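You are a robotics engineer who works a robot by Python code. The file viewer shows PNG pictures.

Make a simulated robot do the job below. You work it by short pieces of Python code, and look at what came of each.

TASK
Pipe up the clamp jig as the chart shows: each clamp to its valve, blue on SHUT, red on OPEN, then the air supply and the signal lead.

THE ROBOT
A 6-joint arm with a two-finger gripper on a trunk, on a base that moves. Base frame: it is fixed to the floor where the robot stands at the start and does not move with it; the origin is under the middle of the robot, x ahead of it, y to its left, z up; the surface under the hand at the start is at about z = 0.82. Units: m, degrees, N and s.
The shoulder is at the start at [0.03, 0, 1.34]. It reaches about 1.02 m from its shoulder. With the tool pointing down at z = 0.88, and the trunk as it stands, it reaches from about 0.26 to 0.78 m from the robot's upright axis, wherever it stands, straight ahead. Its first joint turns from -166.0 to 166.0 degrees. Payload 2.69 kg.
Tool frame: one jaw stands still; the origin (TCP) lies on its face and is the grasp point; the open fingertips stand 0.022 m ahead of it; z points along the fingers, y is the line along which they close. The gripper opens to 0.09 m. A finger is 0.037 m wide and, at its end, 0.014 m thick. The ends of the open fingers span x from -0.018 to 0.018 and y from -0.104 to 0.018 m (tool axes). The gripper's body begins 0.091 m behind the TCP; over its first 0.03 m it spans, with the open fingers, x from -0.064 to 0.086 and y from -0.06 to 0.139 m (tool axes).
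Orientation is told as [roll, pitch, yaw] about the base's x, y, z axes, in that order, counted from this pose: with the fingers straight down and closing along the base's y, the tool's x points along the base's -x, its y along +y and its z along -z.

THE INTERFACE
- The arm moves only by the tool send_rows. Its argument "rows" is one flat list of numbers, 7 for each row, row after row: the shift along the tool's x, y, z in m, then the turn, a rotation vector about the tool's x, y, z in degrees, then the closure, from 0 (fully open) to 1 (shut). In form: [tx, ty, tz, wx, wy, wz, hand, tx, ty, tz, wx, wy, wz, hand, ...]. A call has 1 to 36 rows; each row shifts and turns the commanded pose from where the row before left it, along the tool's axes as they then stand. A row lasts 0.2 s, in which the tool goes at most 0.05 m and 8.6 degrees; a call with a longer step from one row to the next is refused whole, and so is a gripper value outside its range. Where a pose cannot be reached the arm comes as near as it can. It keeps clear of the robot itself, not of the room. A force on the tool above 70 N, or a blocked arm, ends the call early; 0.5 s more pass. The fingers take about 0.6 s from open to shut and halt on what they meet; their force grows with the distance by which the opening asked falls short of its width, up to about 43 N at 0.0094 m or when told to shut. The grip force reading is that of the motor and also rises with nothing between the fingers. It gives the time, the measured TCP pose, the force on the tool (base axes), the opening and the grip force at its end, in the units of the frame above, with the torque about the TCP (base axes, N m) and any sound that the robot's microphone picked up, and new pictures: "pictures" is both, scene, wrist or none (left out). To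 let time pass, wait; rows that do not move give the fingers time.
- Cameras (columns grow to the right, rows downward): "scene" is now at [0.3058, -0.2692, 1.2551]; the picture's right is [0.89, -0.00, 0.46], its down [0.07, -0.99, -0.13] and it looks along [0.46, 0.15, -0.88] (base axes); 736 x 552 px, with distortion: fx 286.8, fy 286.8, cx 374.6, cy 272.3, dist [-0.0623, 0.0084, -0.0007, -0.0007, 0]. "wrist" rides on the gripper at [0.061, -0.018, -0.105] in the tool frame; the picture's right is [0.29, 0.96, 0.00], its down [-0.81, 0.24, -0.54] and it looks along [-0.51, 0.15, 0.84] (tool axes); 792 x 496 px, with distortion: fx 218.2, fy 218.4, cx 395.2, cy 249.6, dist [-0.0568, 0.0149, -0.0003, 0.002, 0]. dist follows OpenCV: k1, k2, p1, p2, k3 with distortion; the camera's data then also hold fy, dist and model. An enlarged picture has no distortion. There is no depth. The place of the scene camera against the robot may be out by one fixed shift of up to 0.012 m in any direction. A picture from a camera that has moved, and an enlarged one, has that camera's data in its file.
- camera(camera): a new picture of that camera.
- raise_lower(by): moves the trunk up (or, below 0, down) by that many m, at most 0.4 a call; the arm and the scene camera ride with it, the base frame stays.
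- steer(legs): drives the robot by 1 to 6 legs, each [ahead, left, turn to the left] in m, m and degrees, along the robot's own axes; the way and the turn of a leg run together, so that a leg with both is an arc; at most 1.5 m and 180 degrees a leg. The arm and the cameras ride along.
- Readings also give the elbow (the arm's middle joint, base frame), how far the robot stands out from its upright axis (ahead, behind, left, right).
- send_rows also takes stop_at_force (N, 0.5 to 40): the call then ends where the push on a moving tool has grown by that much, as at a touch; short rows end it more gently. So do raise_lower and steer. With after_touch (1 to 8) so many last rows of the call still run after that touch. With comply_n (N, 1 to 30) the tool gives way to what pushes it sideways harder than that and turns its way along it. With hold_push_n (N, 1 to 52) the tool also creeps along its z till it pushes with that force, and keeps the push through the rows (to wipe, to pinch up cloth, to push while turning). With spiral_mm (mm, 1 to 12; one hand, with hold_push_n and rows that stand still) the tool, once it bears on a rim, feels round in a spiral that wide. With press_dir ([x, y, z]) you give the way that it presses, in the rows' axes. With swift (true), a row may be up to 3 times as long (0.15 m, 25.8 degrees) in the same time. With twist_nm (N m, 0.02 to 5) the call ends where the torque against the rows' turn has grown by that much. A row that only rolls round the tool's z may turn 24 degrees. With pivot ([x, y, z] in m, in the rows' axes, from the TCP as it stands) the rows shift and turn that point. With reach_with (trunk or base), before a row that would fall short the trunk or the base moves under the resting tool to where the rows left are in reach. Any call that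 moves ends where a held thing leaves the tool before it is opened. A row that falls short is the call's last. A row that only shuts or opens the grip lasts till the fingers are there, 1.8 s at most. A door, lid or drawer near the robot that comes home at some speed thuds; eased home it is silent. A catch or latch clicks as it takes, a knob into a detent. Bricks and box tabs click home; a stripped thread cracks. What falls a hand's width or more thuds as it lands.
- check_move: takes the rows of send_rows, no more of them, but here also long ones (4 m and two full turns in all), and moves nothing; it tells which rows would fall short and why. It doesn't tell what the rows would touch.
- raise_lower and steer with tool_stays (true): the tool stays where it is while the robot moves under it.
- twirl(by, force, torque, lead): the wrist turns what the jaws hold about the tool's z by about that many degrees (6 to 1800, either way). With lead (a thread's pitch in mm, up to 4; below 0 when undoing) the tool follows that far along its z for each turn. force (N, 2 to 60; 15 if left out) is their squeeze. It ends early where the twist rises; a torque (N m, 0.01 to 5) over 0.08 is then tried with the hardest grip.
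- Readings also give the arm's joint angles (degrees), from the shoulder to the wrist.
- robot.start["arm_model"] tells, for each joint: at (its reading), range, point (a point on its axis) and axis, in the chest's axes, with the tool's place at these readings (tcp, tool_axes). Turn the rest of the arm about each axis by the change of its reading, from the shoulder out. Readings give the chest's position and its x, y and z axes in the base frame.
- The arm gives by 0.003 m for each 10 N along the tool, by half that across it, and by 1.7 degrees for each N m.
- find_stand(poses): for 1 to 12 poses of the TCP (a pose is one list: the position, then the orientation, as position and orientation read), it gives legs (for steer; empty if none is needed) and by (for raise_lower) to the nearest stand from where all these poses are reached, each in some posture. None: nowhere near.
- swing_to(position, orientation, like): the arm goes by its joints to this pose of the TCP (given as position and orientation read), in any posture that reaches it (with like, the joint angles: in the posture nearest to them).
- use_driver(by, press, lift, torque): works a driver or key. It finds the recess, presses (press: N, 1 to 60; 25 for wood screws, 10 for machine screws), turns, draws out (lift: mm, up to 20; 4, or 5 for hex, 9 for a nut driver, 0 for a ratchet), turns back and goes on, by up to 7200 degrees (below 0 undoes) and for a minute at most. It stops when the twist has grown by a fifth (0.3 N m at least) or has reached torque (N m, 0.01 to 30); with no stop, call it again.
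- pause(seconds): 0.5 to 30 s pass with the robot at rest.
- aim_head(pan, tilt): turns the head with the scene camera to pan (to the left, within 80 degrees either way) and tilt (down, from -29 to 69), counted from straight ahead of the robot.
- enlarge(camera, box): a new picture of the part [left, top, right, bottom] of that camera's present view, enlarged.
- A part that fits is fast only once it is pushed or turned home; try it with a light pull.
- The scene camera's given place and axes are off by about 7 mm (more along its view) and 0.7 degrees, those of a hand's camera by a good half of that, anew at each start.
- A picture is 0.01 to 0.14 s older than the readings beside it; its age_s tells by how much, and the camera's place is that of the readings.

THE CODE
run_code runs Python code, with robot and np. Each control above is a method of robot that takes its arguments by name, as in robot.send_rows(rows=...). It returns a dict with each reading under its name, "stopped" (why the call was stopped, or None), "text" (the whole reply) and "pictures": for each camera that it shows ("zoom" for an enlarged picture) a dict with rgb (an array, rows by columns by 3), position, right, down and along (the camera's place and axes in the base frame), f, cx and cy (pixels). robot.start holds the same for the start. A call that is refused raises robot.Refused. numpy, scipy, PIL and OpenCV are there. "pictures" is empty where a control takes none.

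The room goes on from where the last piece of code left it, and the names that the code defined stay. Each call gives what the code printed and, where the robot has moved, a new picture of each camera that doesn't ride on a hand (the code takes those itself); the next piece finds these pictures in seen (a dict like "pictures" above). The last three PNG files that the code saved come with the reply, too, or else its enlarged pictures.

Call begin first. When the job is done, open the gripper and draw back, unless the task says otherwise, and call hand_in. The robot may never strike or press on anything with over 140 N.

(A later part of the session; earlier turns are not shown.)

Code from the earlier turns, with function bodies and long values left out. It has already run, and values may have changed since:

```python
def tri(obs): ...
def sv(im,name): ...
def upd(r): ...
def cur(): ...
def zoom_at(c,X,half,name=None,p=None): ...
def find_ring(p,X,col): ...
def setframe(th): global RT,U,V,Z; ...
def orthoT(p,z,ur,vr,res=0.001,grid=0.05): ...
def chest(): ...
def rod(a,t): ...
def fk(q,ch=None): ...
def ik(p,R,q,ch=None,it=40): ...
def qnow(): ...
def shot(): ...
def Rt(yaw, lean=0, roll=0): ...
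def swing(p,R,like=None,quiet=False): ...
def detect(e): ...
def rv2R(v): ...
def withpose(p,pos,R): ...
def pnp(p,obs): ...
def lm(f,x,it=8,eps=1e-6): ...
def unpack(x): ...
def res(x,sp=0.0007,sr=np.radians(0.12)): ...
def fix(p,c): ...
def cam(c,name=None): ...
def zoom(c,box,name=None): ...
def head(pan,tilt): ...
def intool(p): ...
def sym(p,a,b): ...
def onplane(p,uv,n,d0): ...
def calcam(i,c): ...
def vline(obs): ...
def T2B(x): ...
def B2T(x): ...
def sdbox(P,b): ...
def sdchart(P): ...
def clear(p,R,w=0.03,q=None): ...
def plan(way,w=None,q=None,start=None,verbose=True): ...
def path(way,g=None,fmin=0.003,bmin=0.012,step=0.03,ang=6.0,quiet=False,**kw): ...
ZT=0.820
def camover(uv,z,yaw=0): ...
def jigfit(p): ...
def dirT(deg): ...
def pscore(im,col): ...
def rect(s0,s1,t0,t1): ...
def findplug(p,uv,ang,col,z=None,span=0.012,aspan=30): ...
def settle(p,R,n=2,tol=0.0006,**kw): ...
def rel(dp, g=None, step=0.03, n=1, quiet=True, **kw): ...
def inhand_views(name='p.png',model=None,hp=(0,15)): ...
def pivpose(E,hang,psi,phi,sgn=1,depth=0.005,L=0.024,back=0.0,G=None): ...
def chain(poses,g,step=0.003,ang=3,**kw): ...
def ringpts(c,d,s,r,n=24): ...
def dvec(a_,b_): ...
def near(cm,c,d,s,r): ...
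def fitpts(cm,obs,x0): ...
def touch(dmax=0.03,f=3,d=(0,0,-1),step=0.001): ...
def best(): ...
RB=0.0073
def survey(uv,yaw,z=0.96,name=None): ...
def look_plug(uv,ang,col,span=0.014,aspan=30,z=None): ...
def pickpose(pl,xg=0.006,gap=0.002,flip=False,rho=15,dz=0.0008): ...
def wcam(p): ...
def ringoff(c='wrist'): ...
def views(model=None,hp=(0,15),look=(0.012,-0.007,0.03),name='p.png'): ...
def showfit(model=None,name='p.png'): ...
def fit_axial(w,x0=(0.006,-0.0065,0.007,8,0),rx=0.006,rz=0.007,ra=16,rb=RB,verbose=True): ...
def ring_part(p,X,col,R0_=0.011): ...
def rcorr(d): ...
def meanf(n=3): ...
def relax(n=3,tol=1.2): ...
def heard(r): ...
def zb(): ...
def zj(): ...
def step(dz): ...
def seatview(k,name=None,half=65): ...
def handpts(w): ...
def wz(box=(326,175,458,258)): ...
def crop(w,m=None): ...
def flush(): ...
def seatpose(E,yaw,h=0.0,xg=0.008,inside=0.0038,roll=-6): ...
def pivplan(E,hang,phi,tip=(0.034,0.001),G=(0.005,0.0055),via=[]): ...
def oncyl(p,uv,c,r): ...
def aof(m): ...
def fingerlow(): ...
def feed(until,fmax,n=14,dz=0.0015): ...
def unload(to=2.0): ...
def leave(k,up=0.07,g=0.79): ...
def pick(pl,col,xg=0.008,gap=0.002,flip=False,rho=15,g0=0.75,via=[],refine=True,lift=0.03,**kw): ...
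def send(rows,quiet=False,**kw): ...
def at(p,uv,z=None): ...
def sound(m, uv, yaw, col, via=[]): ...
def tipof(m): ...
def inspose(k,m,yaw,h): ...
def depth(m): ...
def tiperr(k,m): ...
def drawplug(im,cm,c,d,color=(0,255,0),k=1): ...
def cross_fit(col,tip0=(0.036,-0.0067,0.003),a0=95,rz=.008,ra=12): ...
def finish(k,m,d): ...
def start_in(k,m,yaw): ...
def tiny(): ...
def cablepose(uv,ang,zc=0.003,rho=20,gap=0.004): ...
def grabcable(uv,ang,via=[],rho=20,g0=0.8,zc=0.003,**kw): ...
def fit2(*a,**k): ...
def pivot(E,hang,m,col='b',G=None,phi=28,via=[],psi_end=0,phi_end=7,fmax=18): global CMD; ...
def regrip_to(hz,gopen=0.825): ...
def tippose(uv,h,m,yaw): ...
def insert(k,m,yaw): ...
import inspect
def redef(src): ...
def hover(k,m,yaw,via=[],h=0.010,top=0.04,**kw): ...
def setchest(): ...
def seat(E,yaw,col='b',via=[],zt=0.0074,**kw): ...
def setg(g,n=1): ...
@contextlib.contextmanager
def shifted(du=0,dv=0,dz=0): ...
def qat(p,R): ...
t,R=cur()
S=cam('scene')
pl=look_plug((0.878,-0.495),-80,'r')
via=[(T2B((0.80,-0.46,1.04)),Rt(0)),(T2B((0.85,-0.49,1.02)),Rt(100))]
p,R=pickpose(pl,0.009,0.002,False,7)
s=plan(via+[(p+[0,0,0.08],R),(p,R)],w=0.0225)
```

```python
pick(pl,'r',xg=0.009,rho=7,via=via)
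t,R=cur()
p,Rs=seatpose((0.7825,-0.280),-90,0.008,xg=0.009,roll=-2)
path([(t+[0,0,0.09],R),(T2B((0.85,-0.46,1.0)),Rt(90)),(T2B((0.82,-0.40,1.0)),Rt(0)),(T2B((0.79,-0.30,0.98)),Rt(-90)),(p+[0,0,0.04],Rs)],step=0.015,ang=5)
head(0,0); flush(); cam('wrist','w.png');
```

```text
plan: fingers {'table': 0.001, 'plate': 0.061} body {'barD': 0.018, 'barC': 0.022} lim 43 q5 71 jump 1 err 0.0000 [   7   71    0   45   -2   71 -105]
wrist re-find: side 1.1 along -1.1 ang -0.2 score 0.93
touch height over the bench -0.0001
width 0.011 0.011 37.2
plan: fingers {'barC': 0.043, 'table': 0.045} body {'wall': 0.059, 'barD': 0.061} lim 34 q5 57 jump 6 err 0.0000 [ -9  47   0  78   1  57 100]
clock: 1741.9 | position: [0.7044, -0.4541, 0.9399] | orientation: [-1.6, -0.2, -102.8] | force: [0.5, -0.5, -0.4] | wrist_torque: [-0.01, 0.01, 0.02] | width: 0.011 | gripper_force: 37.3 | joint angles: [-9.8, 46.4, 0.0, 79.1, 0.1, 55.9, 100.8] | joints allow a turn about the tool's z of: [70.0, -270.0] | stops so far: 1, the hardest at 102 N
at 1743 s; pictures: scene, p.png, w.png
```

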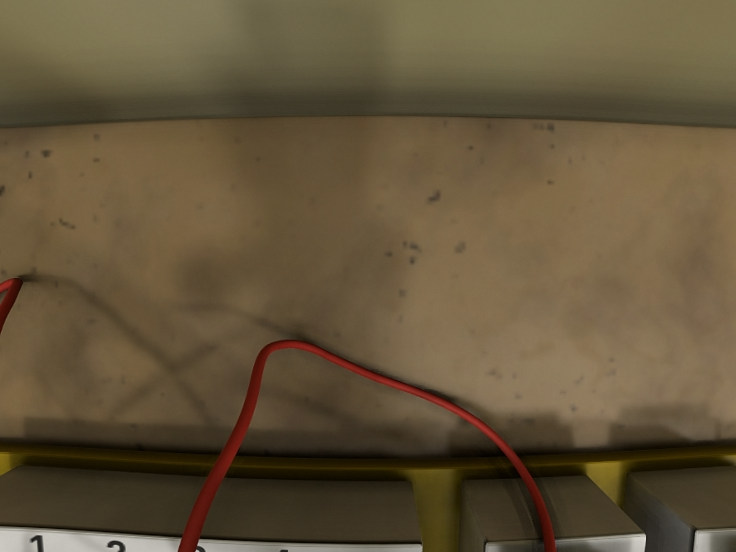

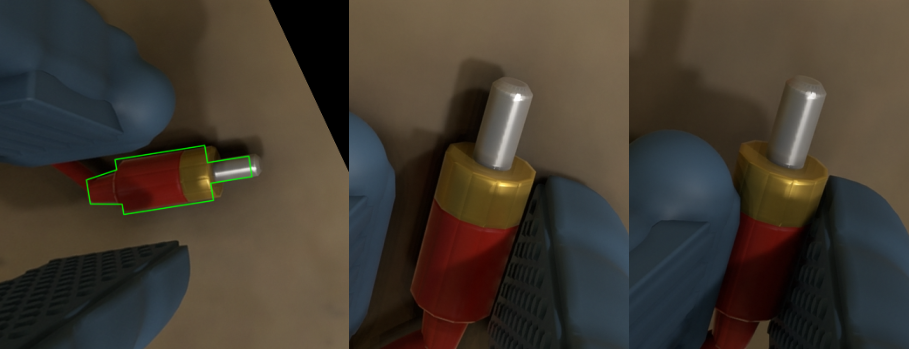

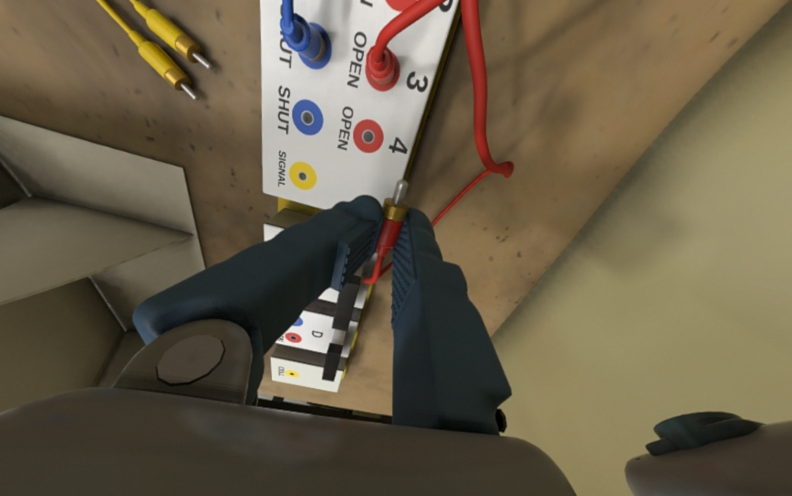

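```python
m=seat((0.7825,-0.278),-90,'r',xg=0.009,roll=-2); flush(); cam('wrist','w.png');
```

```text
plan: fingers {'Vb': -0.0, 'plate': 0.032} body {'barC': 0.065, 'plugO3': 0.071} lim 63 q5 51 jump 1 err 0.0000 [ -9  51   0  79   1  51 100]
seat: contact at plug depth 13.1 mm side err [ 0.4 -1.2]
[g1.000 zc 13.1 F 1 w 11.0 N 37] [g1.000 zc 13.1 F 5 w 11.0 N 36] [g1.000 zc 13.1 F 8 w 11.0 N 37] [g0.882 zc 13.3 F 8 w 12.1 N 6] [g0.882 zc 13.3 F 12 w 12.1 N 7] [g0.882 zc 13.5 F 14 w 12.1 N 7] [g0.882 zc 13.5 F 19 w 11.5 N 6] [g0.882 zc 13.5 F 20 w 11.5 N 6] [g0.882 zc 13.5 F 24 w 11.5 N 7]
width 0.0117 23.9
in hand: middle [ 7.7 -6.6 12.9] a 91.9 b 0.1 tip [33.7 -6.6 12.1] score 0.81
Traceback (most recent call last):
  File "code166", line 1, in <module>
    m=seat((0.7825,-0.278),-90,'r',xg=0.009,roll=-2); flush(); cam('wrist','w.png');
RuntimeError: not seated deep enough
at 1767 s; pictures: scene, p.png
```

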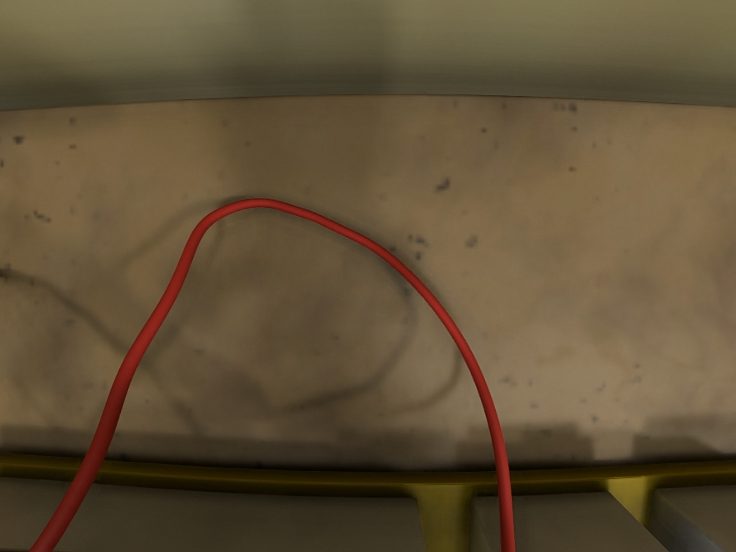

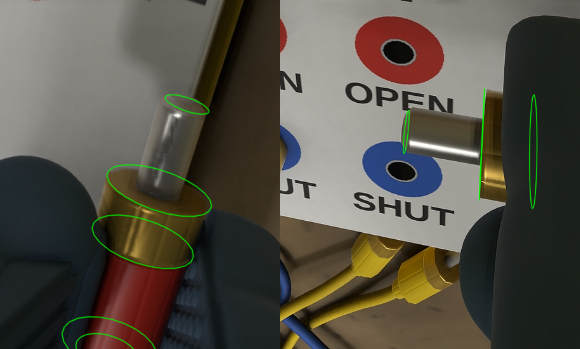

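```python
redef(inspect.getsource(seat).replace("g=0.872 if ST['r']['width']>0.0112 else 0.882","g=0.866"))
m=seat((0.7825,-0.278),-90,'r',xg=0.009,roll=-2); flush(); cam('wrist','w.png');
```

```text
plan: fingers {'Vb': -0.0, 'plate': 0.032} body {'barC': 0.065, 'plugO3': 0.071} lim 63 q5 52 jump 1 err 0.0000 [ -9  51   0  79   1  52 100]
seat: contact at plug depth 12.4 mm side err [-1.6 -0.8]
[g1.000 zc 12.4 F 1 w 11.2 N 43] [g1.000 zc 12.3 F 3 w 11.2 N 43] [g1.000 zc 12.3 F 8 w 11.2 N 44] [g0.866 zc 8.9 F -0 w 14.0 N 10] [g0.866 zc 8.4 F -0 w 14.0 N 11] [g0.866 zc 7.2 F 3 w 14.0 N 11]
width 0.0138 39.8
in hand: middle [ 5.  -6.8  7.9] a 92.8 b -0.1 tip [31.  -6.8  6.6] score 0.86
at 1787 s; pictures: scene, p.png, w.png
```

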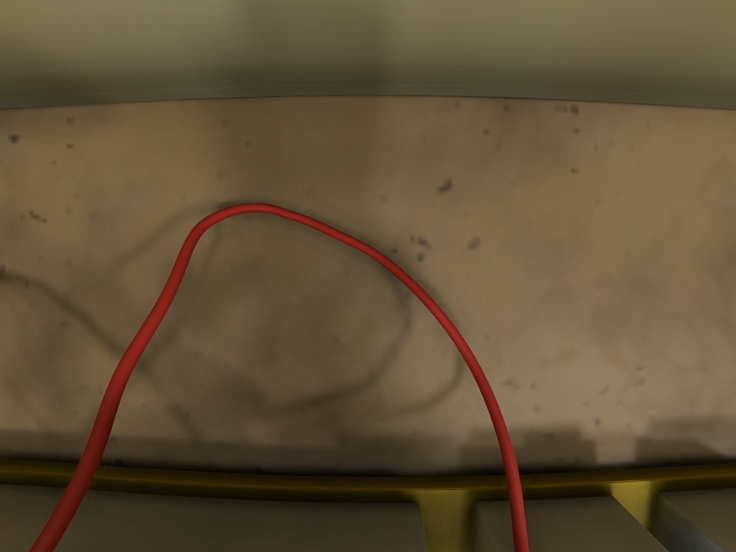

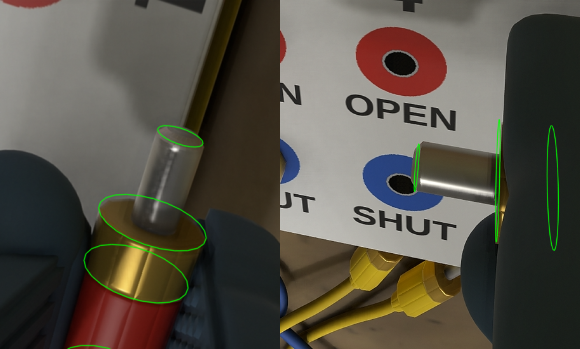

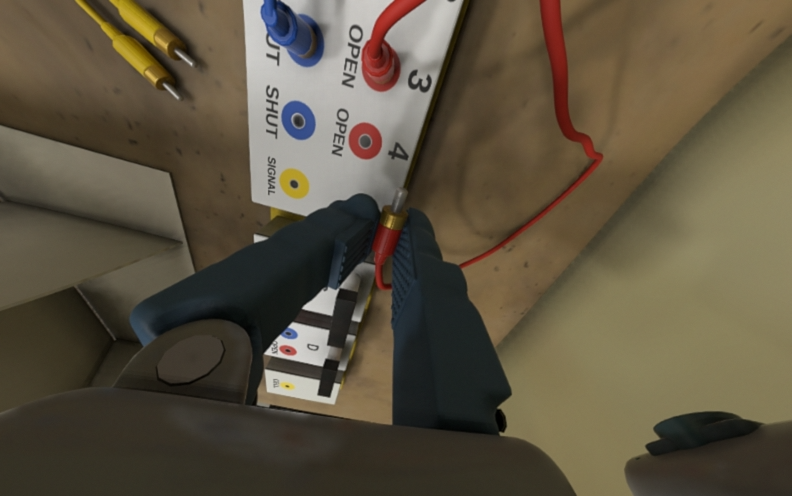

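```python
head(-50,0); t,R=cur()
m=pivot((0.7825,-0.270),180,m,'r',phi=27,via=[(t+0.02*U+[0,0,0.025],R)])
m=sound(m,(0.760,-0.285),0,'r'); head(0,0); flush(); cam('wrist','w.png');
```

```text
plan: fingers {'Vb': 0.001, 'plate': 0.027} body {'plugO3': 0.044, 'plugS3': 0.045} lim 43 q5 11 jump 15 err 0.0000 [-12  47   0  86  -2  40  15]
pivot: psi0 61 start err [-1.1  0.3  0.5] face met 1.8 mm late 
force 8.8 [8.7, -1.3, -1.7] 0.014 18.8
  mid err [5.5 0.3 1.2]
force 5.1 [5.3, 0.2, 0.0] 0.0136 17.2
in hand: middle [-2.4 -6.4 14. ] a 20.6 b 0.0 tip [ 6.7 -6.4 38.4] score 0.69
0.0136 17.2
tip depth by touch 35.1 finger over box 9.2
in hand: middle [-0.8 -6.7 10.6] a 19.7 b -0.1 tip [ 8.  -6.8 35.1] score 0.66
at 1817 s; pictures: scene, p.png, w.png
```

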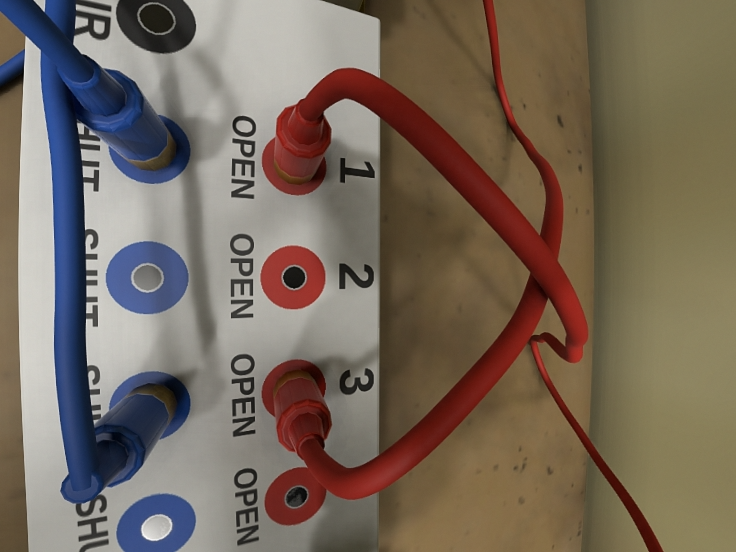

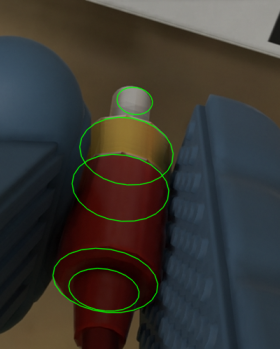

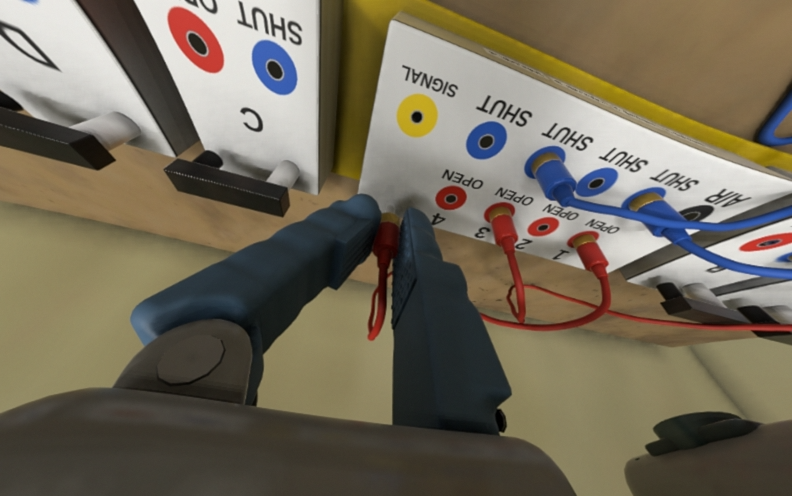

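```python
t,R=cur()
for yaw in (0,20,40,60,90,-90):
    q=plan([(t+[0,0,0.12],R),tippose((0.72,-0.01),0.15,m,yaw)],verbose=False)['q']
    print(yaw,end=' '); plan([inspose('BO',m,yaw,-0.009)],start=inspose('BO',m,yaw,0.15),q=q,w=0.019)
```

```text
0 plan: fingers {'Bb': 0.001, 'plugBS': 0.008} body {'plugAO': 0.035, 'plugAS': 0.037} lim 59 q5 32 jump 3 err 0.0000 [-40  47   0  88 -24  32  60]
20 plan: fingers {'Bb': 0.001, 'plugBS': 0.005} body {'plugAO': 0.056, 'plugAS': 0.063} lim 55 q5 25 jump 3 err 0.0000 [-38  45   0  92 -14  25  31]
40 plan: fingers {'Bb': 0.001, 'plugBS': 0.003} body {'plugS1': 0.083, 'plugAO': 0.084} lim 54 q5 23 jump 3 err 0.0000 [-35  45   0  93   4  23  -8]
60 plan: fingers {'Bb': 0.001, 'plugBS': 0.004} body {'plugS1': 0.062, 'barB': 0.082} lim 55 q5 27 jump 4 err 0.0000 [-32  45   0  92  20  27 -44]
90 plan: fingers {'Bb': 0.001, 'barB': 0.006} body {'plugS1': 0.054, 'plugO1': 0.058} lim 61 q5 40 jump 4 err 0.0000 [-29  48   0  85  28  40 -81]
-90 plan: fingers {'Bb': 0.001, 'plugBS': 0.006} body {'barB': 0.044, 'plugAO': 0.053} lim 23 q5 78 jump 8 err 0.0000 [-40  65   0  51 -15  78 136]
at 1817 s; pictures: none, as the robot has not moved
```

```python
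path([(t+[0,0,0.12],R),tippose((0.79,-0.18),0.20,m,30),tippose((0.76,-0.04),0.20,m,75),tippose((0.708,-0.008),0.10,m,75)],step=0.015)
cam('wrist','w.png');
```

```text
plan: fingers {'Vb': 0.039, 'barC': 0.039} body {'chart': 0.074, 'plugO1': 0.075} lim 41 q5 20 jump 5 err 0.0000 [-30  38   0  86  20  43 -57]
clock: 1824.6 | position: [0.6809, -0.1648, 1.0077] | orientation: [0.4, -19.6, 62.4] | force: [-0.2, 0.3, -1.0] | wrist_torque: [-0.05, -0.02, 0.01] | width: 0.0132 | gripper_force: 42.8 | joint angles: [-30.2, 37.8, 0.0, 85.7, 20.0, 43.8, -56.9] | joints allow a turn about the tool's z of: [230.0, -110.0] | stops so far: 1, the hardest at 102 N
at 1825 s; pictures: scene, w.png
```

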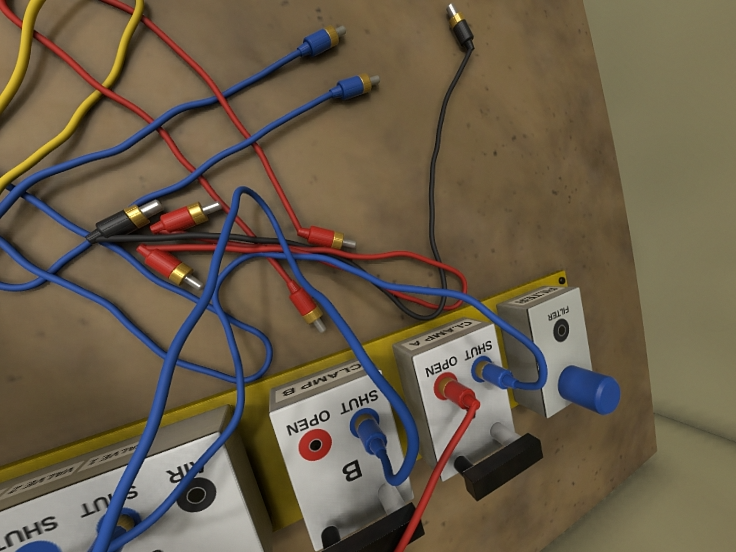

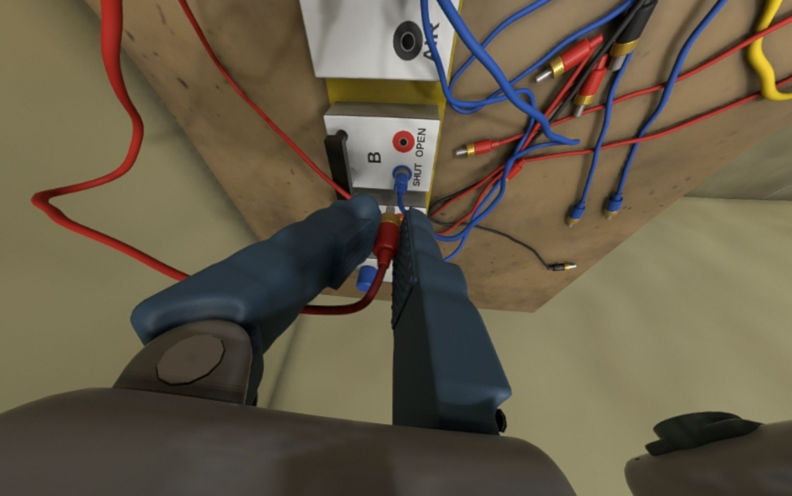

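```python
m,e=hover('BO',m,75); flush(); cam('wrist','w.png');
```

```text
plan: fingers {'Bb': 0.004, 'plugBS': 0.008} body {'plugS1': 0.057, 'plugO1': 0.072} lim 58 q5 33 jump 1 err 0.0001 [-30  46   0  89  26  33 -64]
in hand: middle [-0.8 -6.7 10.6] a 19.7 b -0.1 tip [ 8.  -6.7 35.1] score 0.79
to socket (u,v,z) mm [  0.8   0.7 -10.4] r 10.9 n 63
at 1828 s; pictures: scene, p.png, w.png
```

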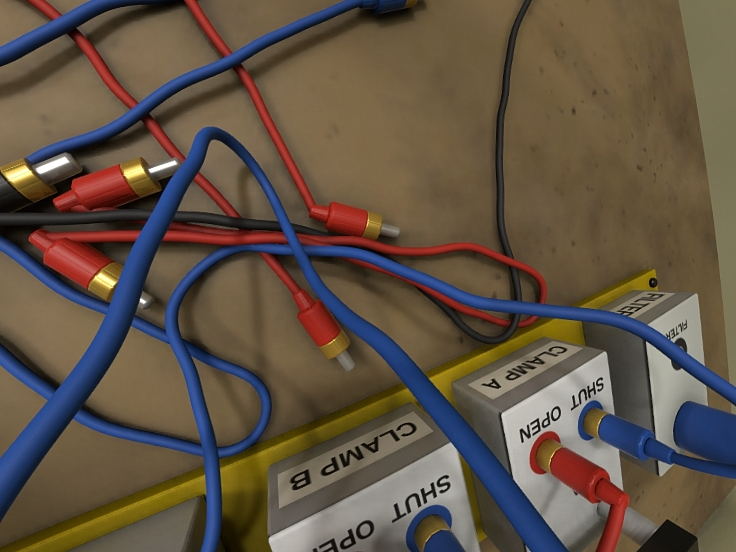

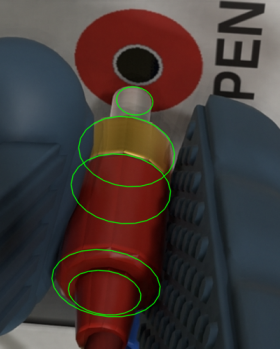

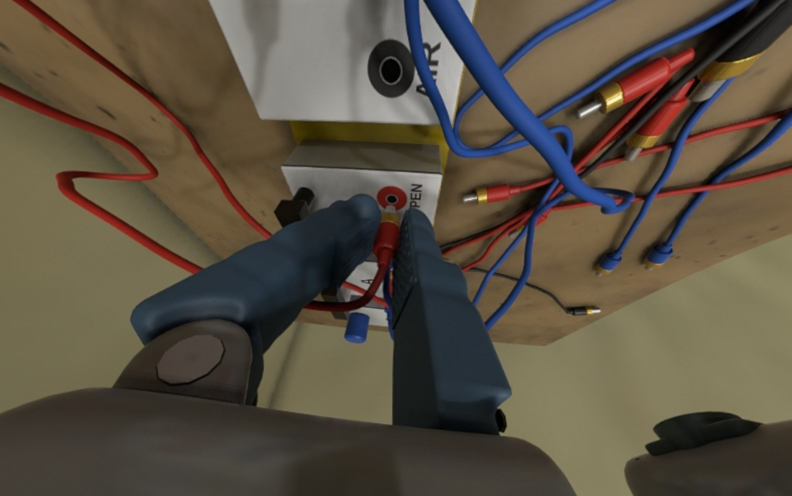

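```python
insert('BO',m,75); flush()
```

```text
to socket (u,v,z) mm [-1.  -0.3 -6.4] r 11.0 n 62
to socket (u,v,z) mm [ 0.1  0.5 -5. ] r 11.1 n 50
37.2:-0(0) 35.6:-0(0) 36.1:-0(1) 36.0:1(1) 32.7:2(3) 32.0:5(1) 29.8:3(1) 29.5:4(2) 27.3:6(1) 29.1:8(1) 27.1:11(2) 25.9:11(3) []
depth 9.9 finger over box 0.1
regrip at 32.4 0.013
32.4:2(5) 32.4:4(3) 32.4:8(2) 32.0:8(2) 29.9:9(1)* 29.2:10(1) 29.2:13(1) 29.1:17(2) 29.1:20(4) 29.1:23(1) ['heard: snap']
29.1:25(1) []
finger over box 3.2
BO snap
at 1868 s; pictures: scene, p.png
```

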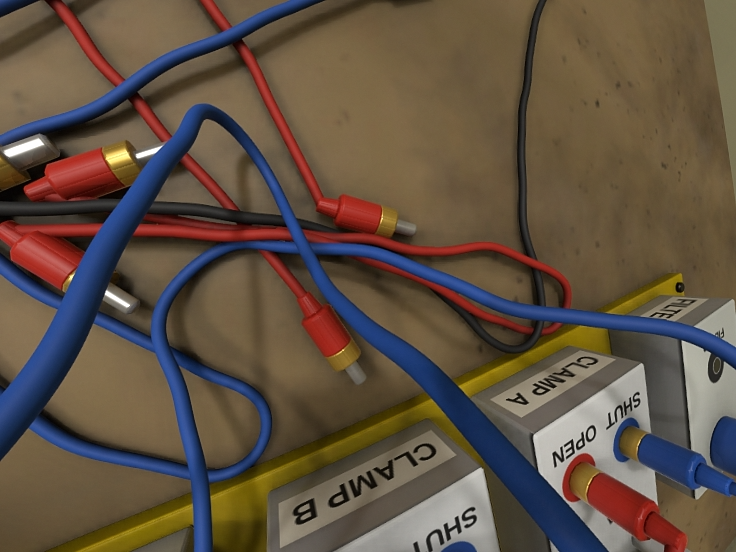

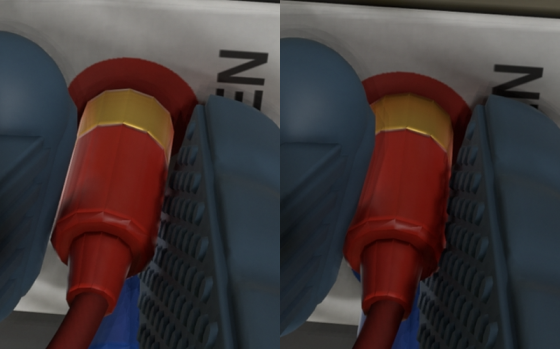

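```python
leave('BO',up=0.14)
t,R=cur(); path([(T2B((0.66,-0.10,1.10)),Rt(80))],step=0.02,ang=5)
r=upd(robot.steer(legs=[[0,0.30,0]],tool_stays=True)); print(r['stopped'],B2T(r['position'])); setchest()
p,R=camover((0.52,-0.03),1.06,90); path([(p,R)],step=0.02)
S=cam('scene'); sv(orthoT(S,ZT+0.004,(0.32,0.72),(-0.33,0.33),0.0006),'p.png')
```

```text
force [-0.6, 0.0, 1.0]
plan: fingers {'plugBO': 0.115, 'barB': 0.121} body {'plugS1': 0.206, 'plugO1': 0.212} lim 48 q5 49 jump 3 err 0.0000 [-30  29   0  84   0  67 -49]
clock: 1874.1 | position: [0.6219, -0.2417, 1.1011] | orientation: [-0.1, 0.0, 67.3] | force: [-0.2, 0.5, 0.4] | wrist_torque: [0.0, -0.03, 0.01] | width: 0.0188 | gripper_force: 0.0 | joint angles: [-30.4, 28.9, 0.0, 83.9, -0.2, 67.1, -48.6] | joints allow a turn about the tool's z of: [220.0, -120.0] | stops so far: 1, the hardest at 102 N
None [ 0.6598 -0.1007  1.1003]
base [ 0.114 -0.108] -12.1
plan: fingers {'plugBO': 0.142, 'plugBS': 0.148} body {'chart': 0.218, 'plugBO': 0.244} lim 40 q5 54 jump 1 err 0.0000 [ -8  19   0 107   0  54 -82]
clock: 1882.1 | position: [0.6148, -0.1704, 1.0612] | orientation: [0.2, 0.1, 77.2] | force: [1.2, -0.4, 0.6] | wrist_torque: [0.0, -0.01, 0.01] | width: 0.0188 | gripper_force: 0.1 | joint angles: [-8.4, 18.4, 0.0, 107.1, -0.1, 54.6, -80.9] | joints allow a turn about the tool's z of: [250.0, -90.0] | stops so far: 1, the hardest at 102 N
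at 1882 s; pictures: scene, p.png
```

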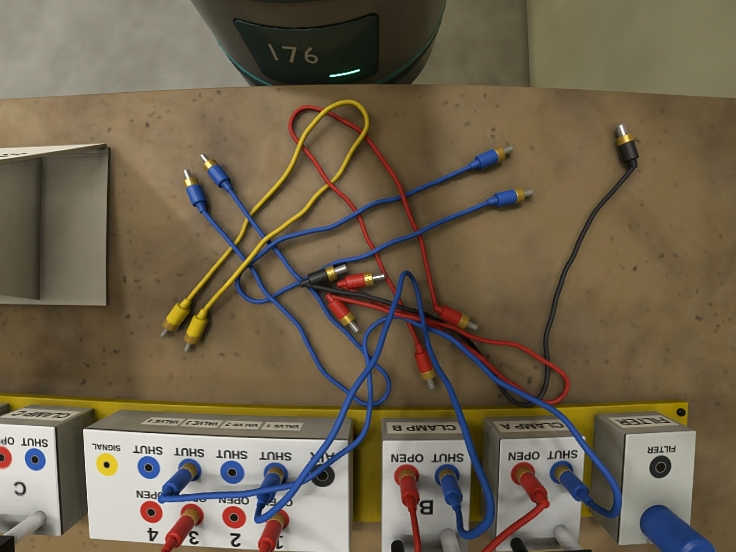

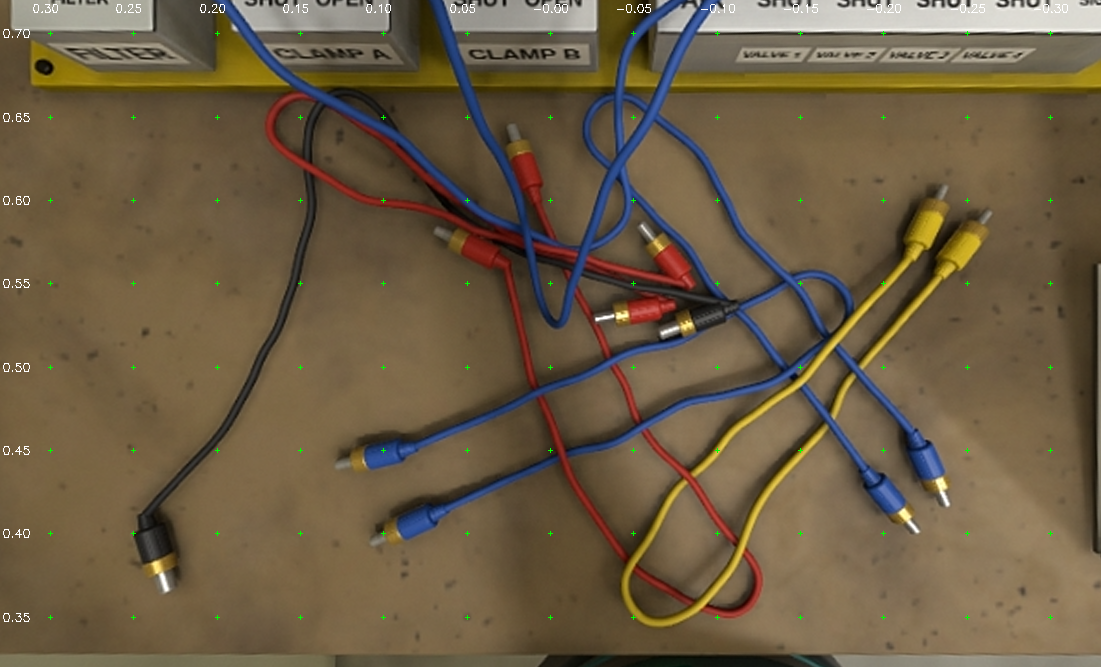

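```python
z1=zoom_at('scene',T2B((0.51,-0.13,ZT)),80,None,S); z2=zoom_at('scene',T2B((0.45,-0.04,ZT)),95,None,S)
sv(np.hstack([orthoT(z1,ZT+0.004,(0.44,0.58),(-0.21,-0.05),0.00025,0),orthoT(z2,ZT+0.004,(0.34,0.536),(-0.15,0.04),0.00035,0)[:560]]),'p.png')
```

```text
at 1882 s; pictures: p.png
```

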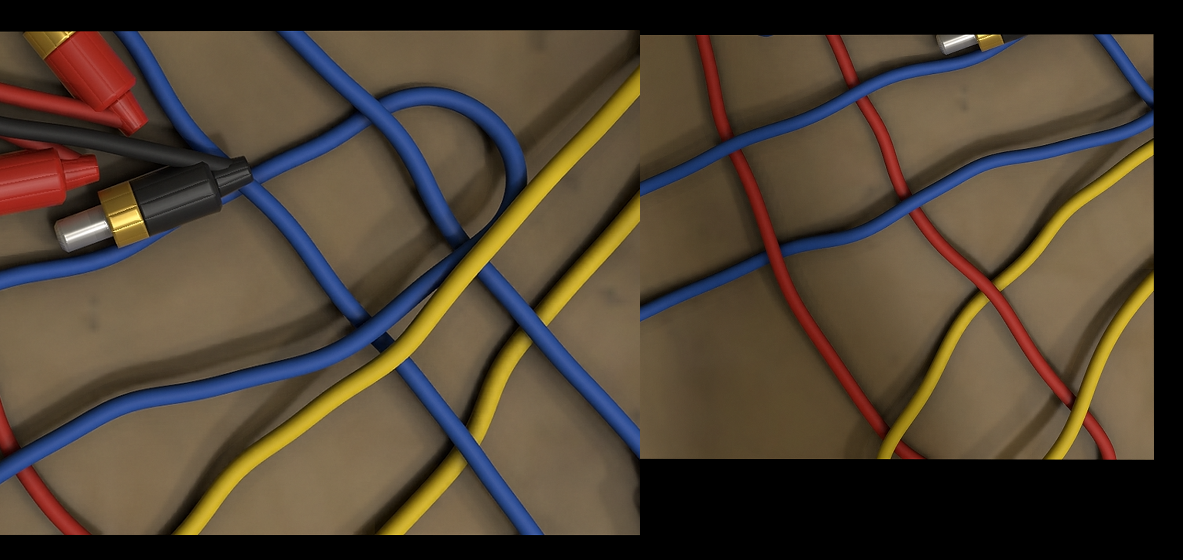

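```python
p,R=camover((0.44,-0.20),0.99,90); path([(p,R)],step=0.02)
pa=look_plug((0.419,-0.203),-143,'b',span=0.008,aspan=20); pb=look_plug((0.440,-0.227),-158,'b',span=0.008,aspan=20)
for q in (pa,pb): print({k:v for k,v in q.items() if k!='im'})
for q in (pa,pb):
  for rho in (2,10):
    p,R=pickpose(q,0.009,0.0015,False,rho); s=plan([(p+[0,0,0.12],R),(p,R)],w=0.0225); print('  chart %.3f'%s['chart'])
sv(np.hstack([pa['im'],pb['im']]),'p.png')
```

```text
plan: fingers {'chart': 0.102, 'plugS1': 0.123} body {'chart': 0.047, 'chest': 0.175} lim 23 q5 39 jump 2 err 0.0000 [  14   16    0  124    0   39 -104]
clock: 1885.4 | position: [0.4991, -0.3165, 0.9867] | orientation: [-0.3, -0.2, 77.3] | force: [-0.1, 0.4, -0.1] | wrist_torque: [-0.03, -0.03, 0.03] | width: 0.0188 | gripper_force: 0.0 | joint angles: [13.3, 16.0, 0.0, 124.9, 0.4, 38.7, -103.0] | joints allow a turn about the tool's z of: [270.0, -70.0] | stops so far: 1, the hardest at 102 N
{'uv': array([ 0.4218, -0.2008]), 'ang': -140.1866191309419, 'score': np.float64(0.9707847833633423), 'z': 0.828}
{'uv': array([ 0.4409, -0.2239]), 'ang': -155.49212104164985, 'score': np.float64(0.9722594618797302), 'z': 0.828}
plan: fingers {'table': 0.001, 'chart': 0.077} body {'chest': 0.034, 'chart': 0.04} lim -0 q5 6 jump 4 err 0.0001 [ 18  28   0 147  11   6 -68]
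  chart 0.040
plan: fingers {'table': 0.002, 'chart': 0.068} body {'chart': 0.038, 'chest': 0.043} lim 4 q5 17 jump 4 err 0.0000 [ 21  30   0 142  17  17 -78]
  chart 0.038
plan: fingers {'table': 0.001, 'chart': 0.047} body {'chart': 0.036, 'table': 0.071} lim 4 q5 9 jump 4 err 0.0001 [ 21  30   0 143   9   9 -55]
  chart 0.036
plan: fingers {'table': 0.002, 'chart': 0.036} body {'chart': 0.029, 'table': 0.085} lim 8 q5 19 jump 4 err 0.0000 [ 25  31   0 139  21  19 -70]
  chart 0.029
at 1885 s; pictures: scene, p.png
```

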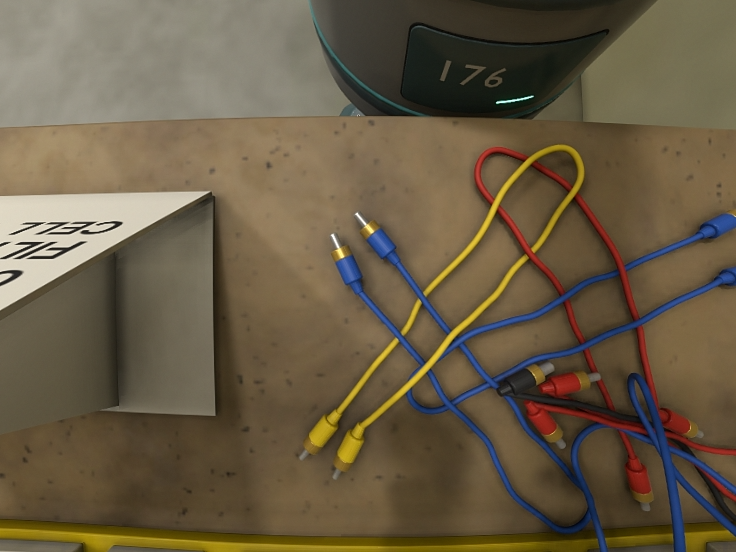

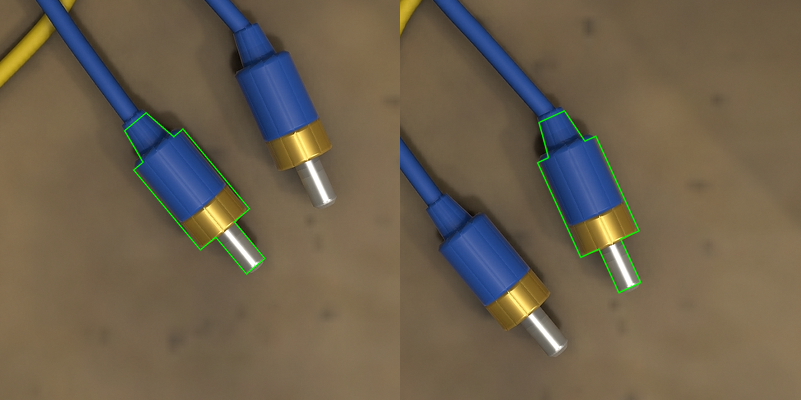

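```python
r=upd(robot.steer(legs=[[-0.08,0,0]],tool_stays=True)); print(r['stopped']); setchest()
pb=look_plug(pb['uv'],pb['ang'],'b',span=0.004,aspan=10); print({k:v for k,v in pb.items() if k!='im'})
pick(pb,'b',xg=0.0095,gap=0.0012,rho=10,via=[(T2B((0.47,-0.20,0.99)),Rt(25))])
t,R=cur(); plan([(t+[0,0,0.1],Rt(25)),(T2B((0.44,-0.2,1.28)),Rt(25))]); flush(); cam('wrist','w.png');
```

```text
None
base [ 0.032 -0.109] -11.9
{'uv': array([ 0.4411, -0.2251]), 'ang': -155.47206013102496, 'score': np.float64(0.9724739193916321), 'z': 0.828}
plan: fingers {'table': 0.002, 'chart': 0.035} body {'chart': 0.028, 'table': 0.085} lim 21 q5 26 jump 2 err 0.0000 [ 21  36   0 126  16  26 -60]
wrist re-find: side 0.9 along 0.8 ang 0.3 score 0.95
touch height over the bench -0.0010
width 0.0116 0.0116 40.1
plan: fingers {'chart': 0.038, 'table': 0.046} body {'chart': 0.039, 'table': 0.127} lim 18 q5 31 jump 3 err 0.0000 [ 15  -4   0 101   0  84 -39]
at 1900 s; pictures: scene, p.png, w.png
```

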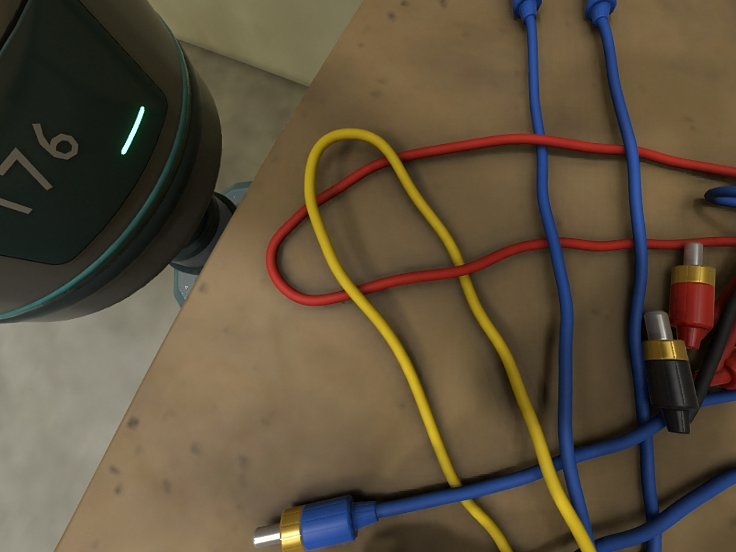

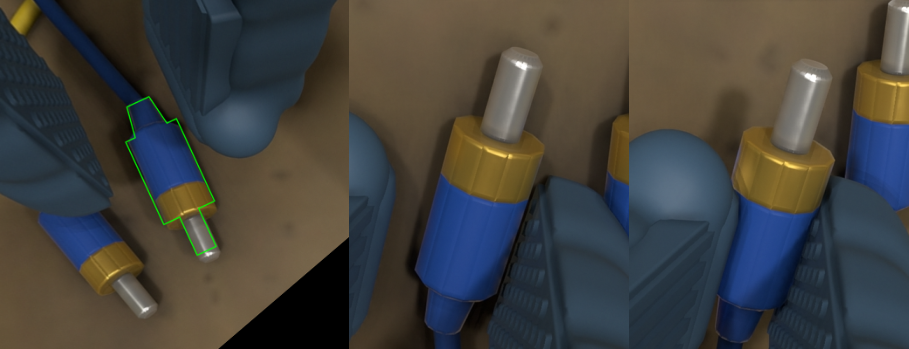

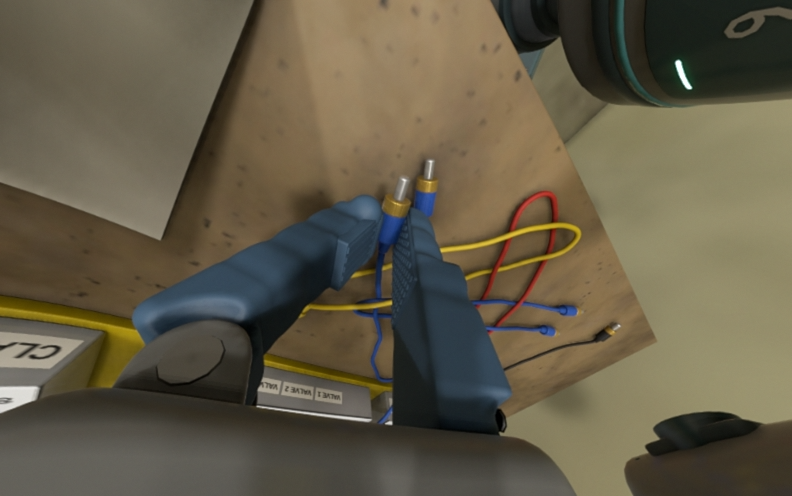

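```python
t,R=cur()
path([(T2B((0.40,-0.235,0.92)),Rt(25,0,5)),(T2B((0.36,-0.24,1.0)),Rt(25)),(T2B((0.35,-0.24,1.10)),Rt(25))],step=0.012,stop_at_force=None) if False else None
path([(T2B((0.40,-0.235,0.92)),Rt(25,0,5)),(T2B((0.36,-0.24,1.0)),Rt(25)),(T2B((0.35,-0.24,1.10)),Rt(25))],step=0.012)
cam('wrist','w.png');
```

```text
plan: fingers {'chart': 0.033, 'table': 0.041} body {'chart': 0.036, 'table': 0.123} lim 7 q5 29 jump 3 err 0.0000 [ 26  -8   0 133   0  55 -50]
clock: 1905.4 | position: [0.2884, -0.3103, 1.1002] | orientation: [0.1, 0.0, 11.9] | force: [0.0, 0.3, 0.3] | wrist_torque: [0.01, 0.01, -0.01] | width: 0.0116 | gripper_force: 39.6 | joint angles: [25.4, -8.2, 0.0, 133.0, 0.1, 55.2, -49.4] | joints allow a turn about the tool's z of: [220.0, -120.0] | stops so far: 1, the hardest at 102 N
at 1906 s; pictures: scene, w.png
```

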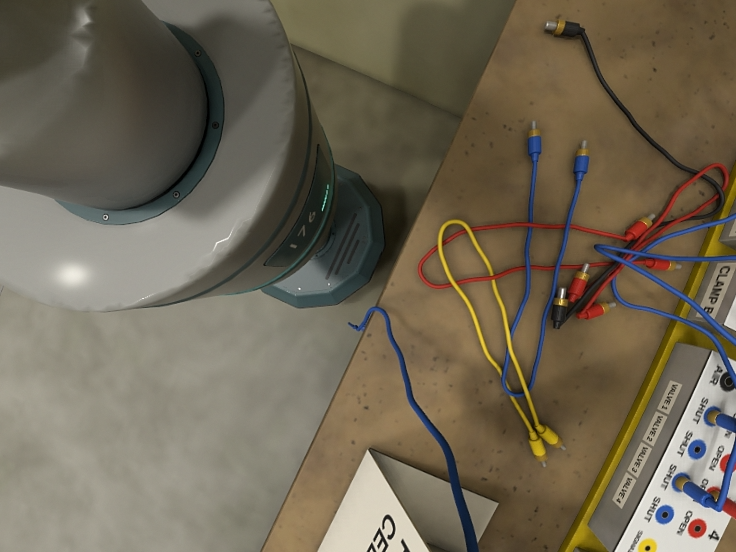

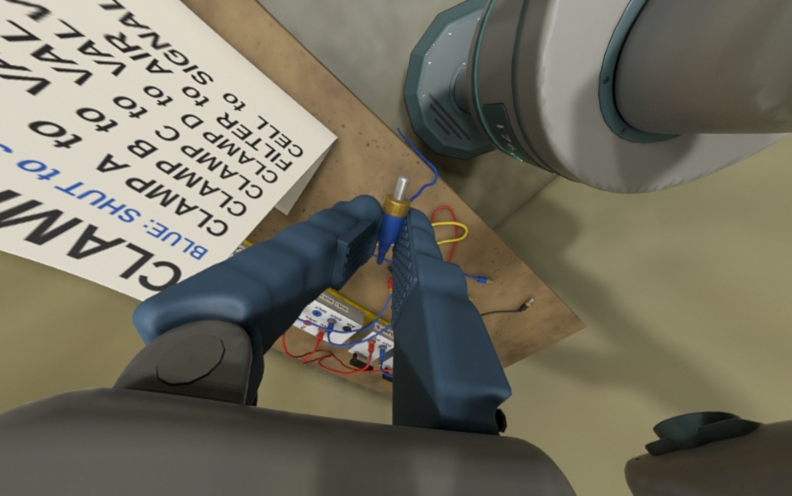

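```python
r=upd(robot.steer(legs=[[-0.06,0,0]])); print(r['stopped'],B2T(r['position'])); setchest()
r=upd(robot.raise_lower(by=0.30,stop_at_force=4)); print(r['stopped'],B2T(r['position']),r['force'],r['trunk travel left (down, up)'])
cam('wrist','w.png');
```

```text
None [ 0.2881 -0.2397  1.0992]
base [-0.026 -0.108] -11.9
None [ 0.2899 -0.2398  1.3987] [-0.8, 0.0, -0.7] [-0.482, 0.058]
at 1931 s; pictures: scene, w.png
```

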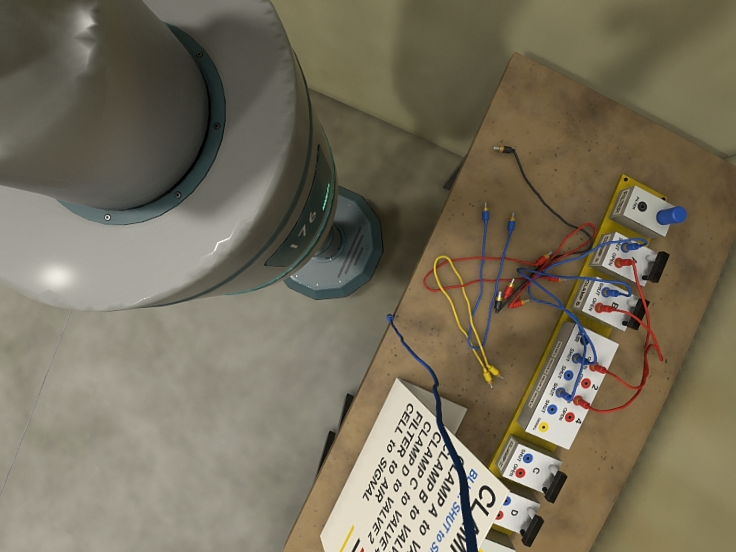

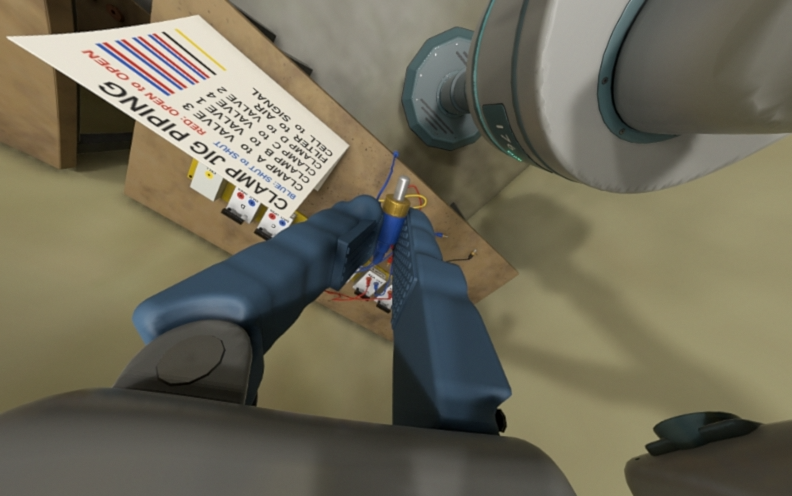

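```python
S=cam('scene'); w=wcam(cam('wrist'))
try: print(tri([(S,(390,317)),(w,(396,155))]))
except Exception as e: print(e)
t,R=cur(); path([(t+[0,0,0.10],R)],step=0.01)
S=cam('scene'); w=wcam(cam('wrist','w.png'))
```

```text
(array([ 0.2601, -0.2765,  0.8408]), [array([0.7, 0.3]), array([ 0.4, -0.5])])
plan: fingers {'chart': 0.404, 'chest': 0.477} body {'chart': 0.481, 'chest': 0.535} lim 16 q5 58 jump 2 err 0.0000 [ 26 -13   0 121   0  72 -50]
clock: 1937.9 | position: [0.2284, -0.2996, 1.4997] | orientation: [0.1, 0.1, 11.9] | force: [0.2, 0.0, -0.6] | wrist_torque: [-0.01, 0.01, -0.01] | width: 0.0116 | gripper_force: 40.1 | joint angles: [25.5, -13.7, 0.0, 121.3, 0.0, 72.4, -49.6] | joints allow a turn about the tool's z of: [220.0, -120.0] | stops so far: 1, the hardest at 102 N
at 1938 s; pictures: scene, w.png
```

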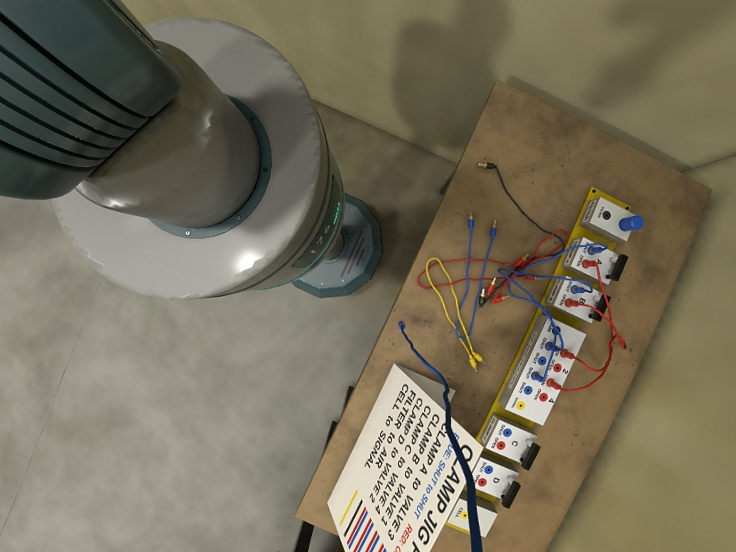

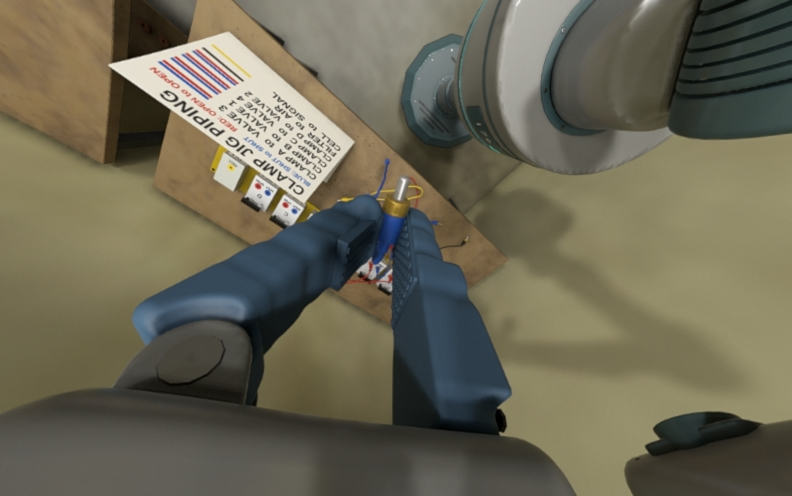

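```python
r=upd(robot.steer(legs=[[0.125,0,0]],stop_at_force=5)); print(r['stopped'],B2T(r['position'])); setchest()
robot.pause(seconds=2)
H=lambda u,v,z,yaw=25:(T2B((u,v,z)),Rt(yaw))
path([H(0.425,-0.24,1.41),H(0.47,-0.245,1.37),H(0.55,-0.26,1.31,10),H(0.65,-0.29,1.21,-20),H(0.74,-0.31,1.10,-55),H(0.785,-0.30,1.01,-90)],step=0.012,ang=4)
r=upd(robot.raise_lower(by=-0.29,tool_stays=True)); print(r['stopped'],r['chest position'])
cam('wrist','w.png');
```

```text
None [ 0.4131 -0.239   1.5001]
base [ 0.104 -0.109] -11.8
plan: fingers {'barC': 0.082, 'plugO3': 0.114} body {'wall': 0.086, 'chart': 0.173} lim 17 q5 40 jump 5 err 0.0000 [17 73  0 64  0 43 73]
clock: 1957.1 | position: [0.6996, -0.4655, 1.0107] | orientation: [0.0, -0.1, -102.5] | force: [1.0, -0.4, -0.5] | wrist_torque: [-0.03, -0.02, -0.01] | width: 0.0116 | gripper_force: 40.0 | joint angles: [17.0, 71.6, 0.0, 66.2, -0.2, 41.9, 73.6] | joints allow a turn about the tool's z of: [90.0, -240.0] | stops so far: 1, the hardest at 102 N
None [0.0765, -0.1289, 1.1211]
at 1962 s; pictures: scene, w.png
```

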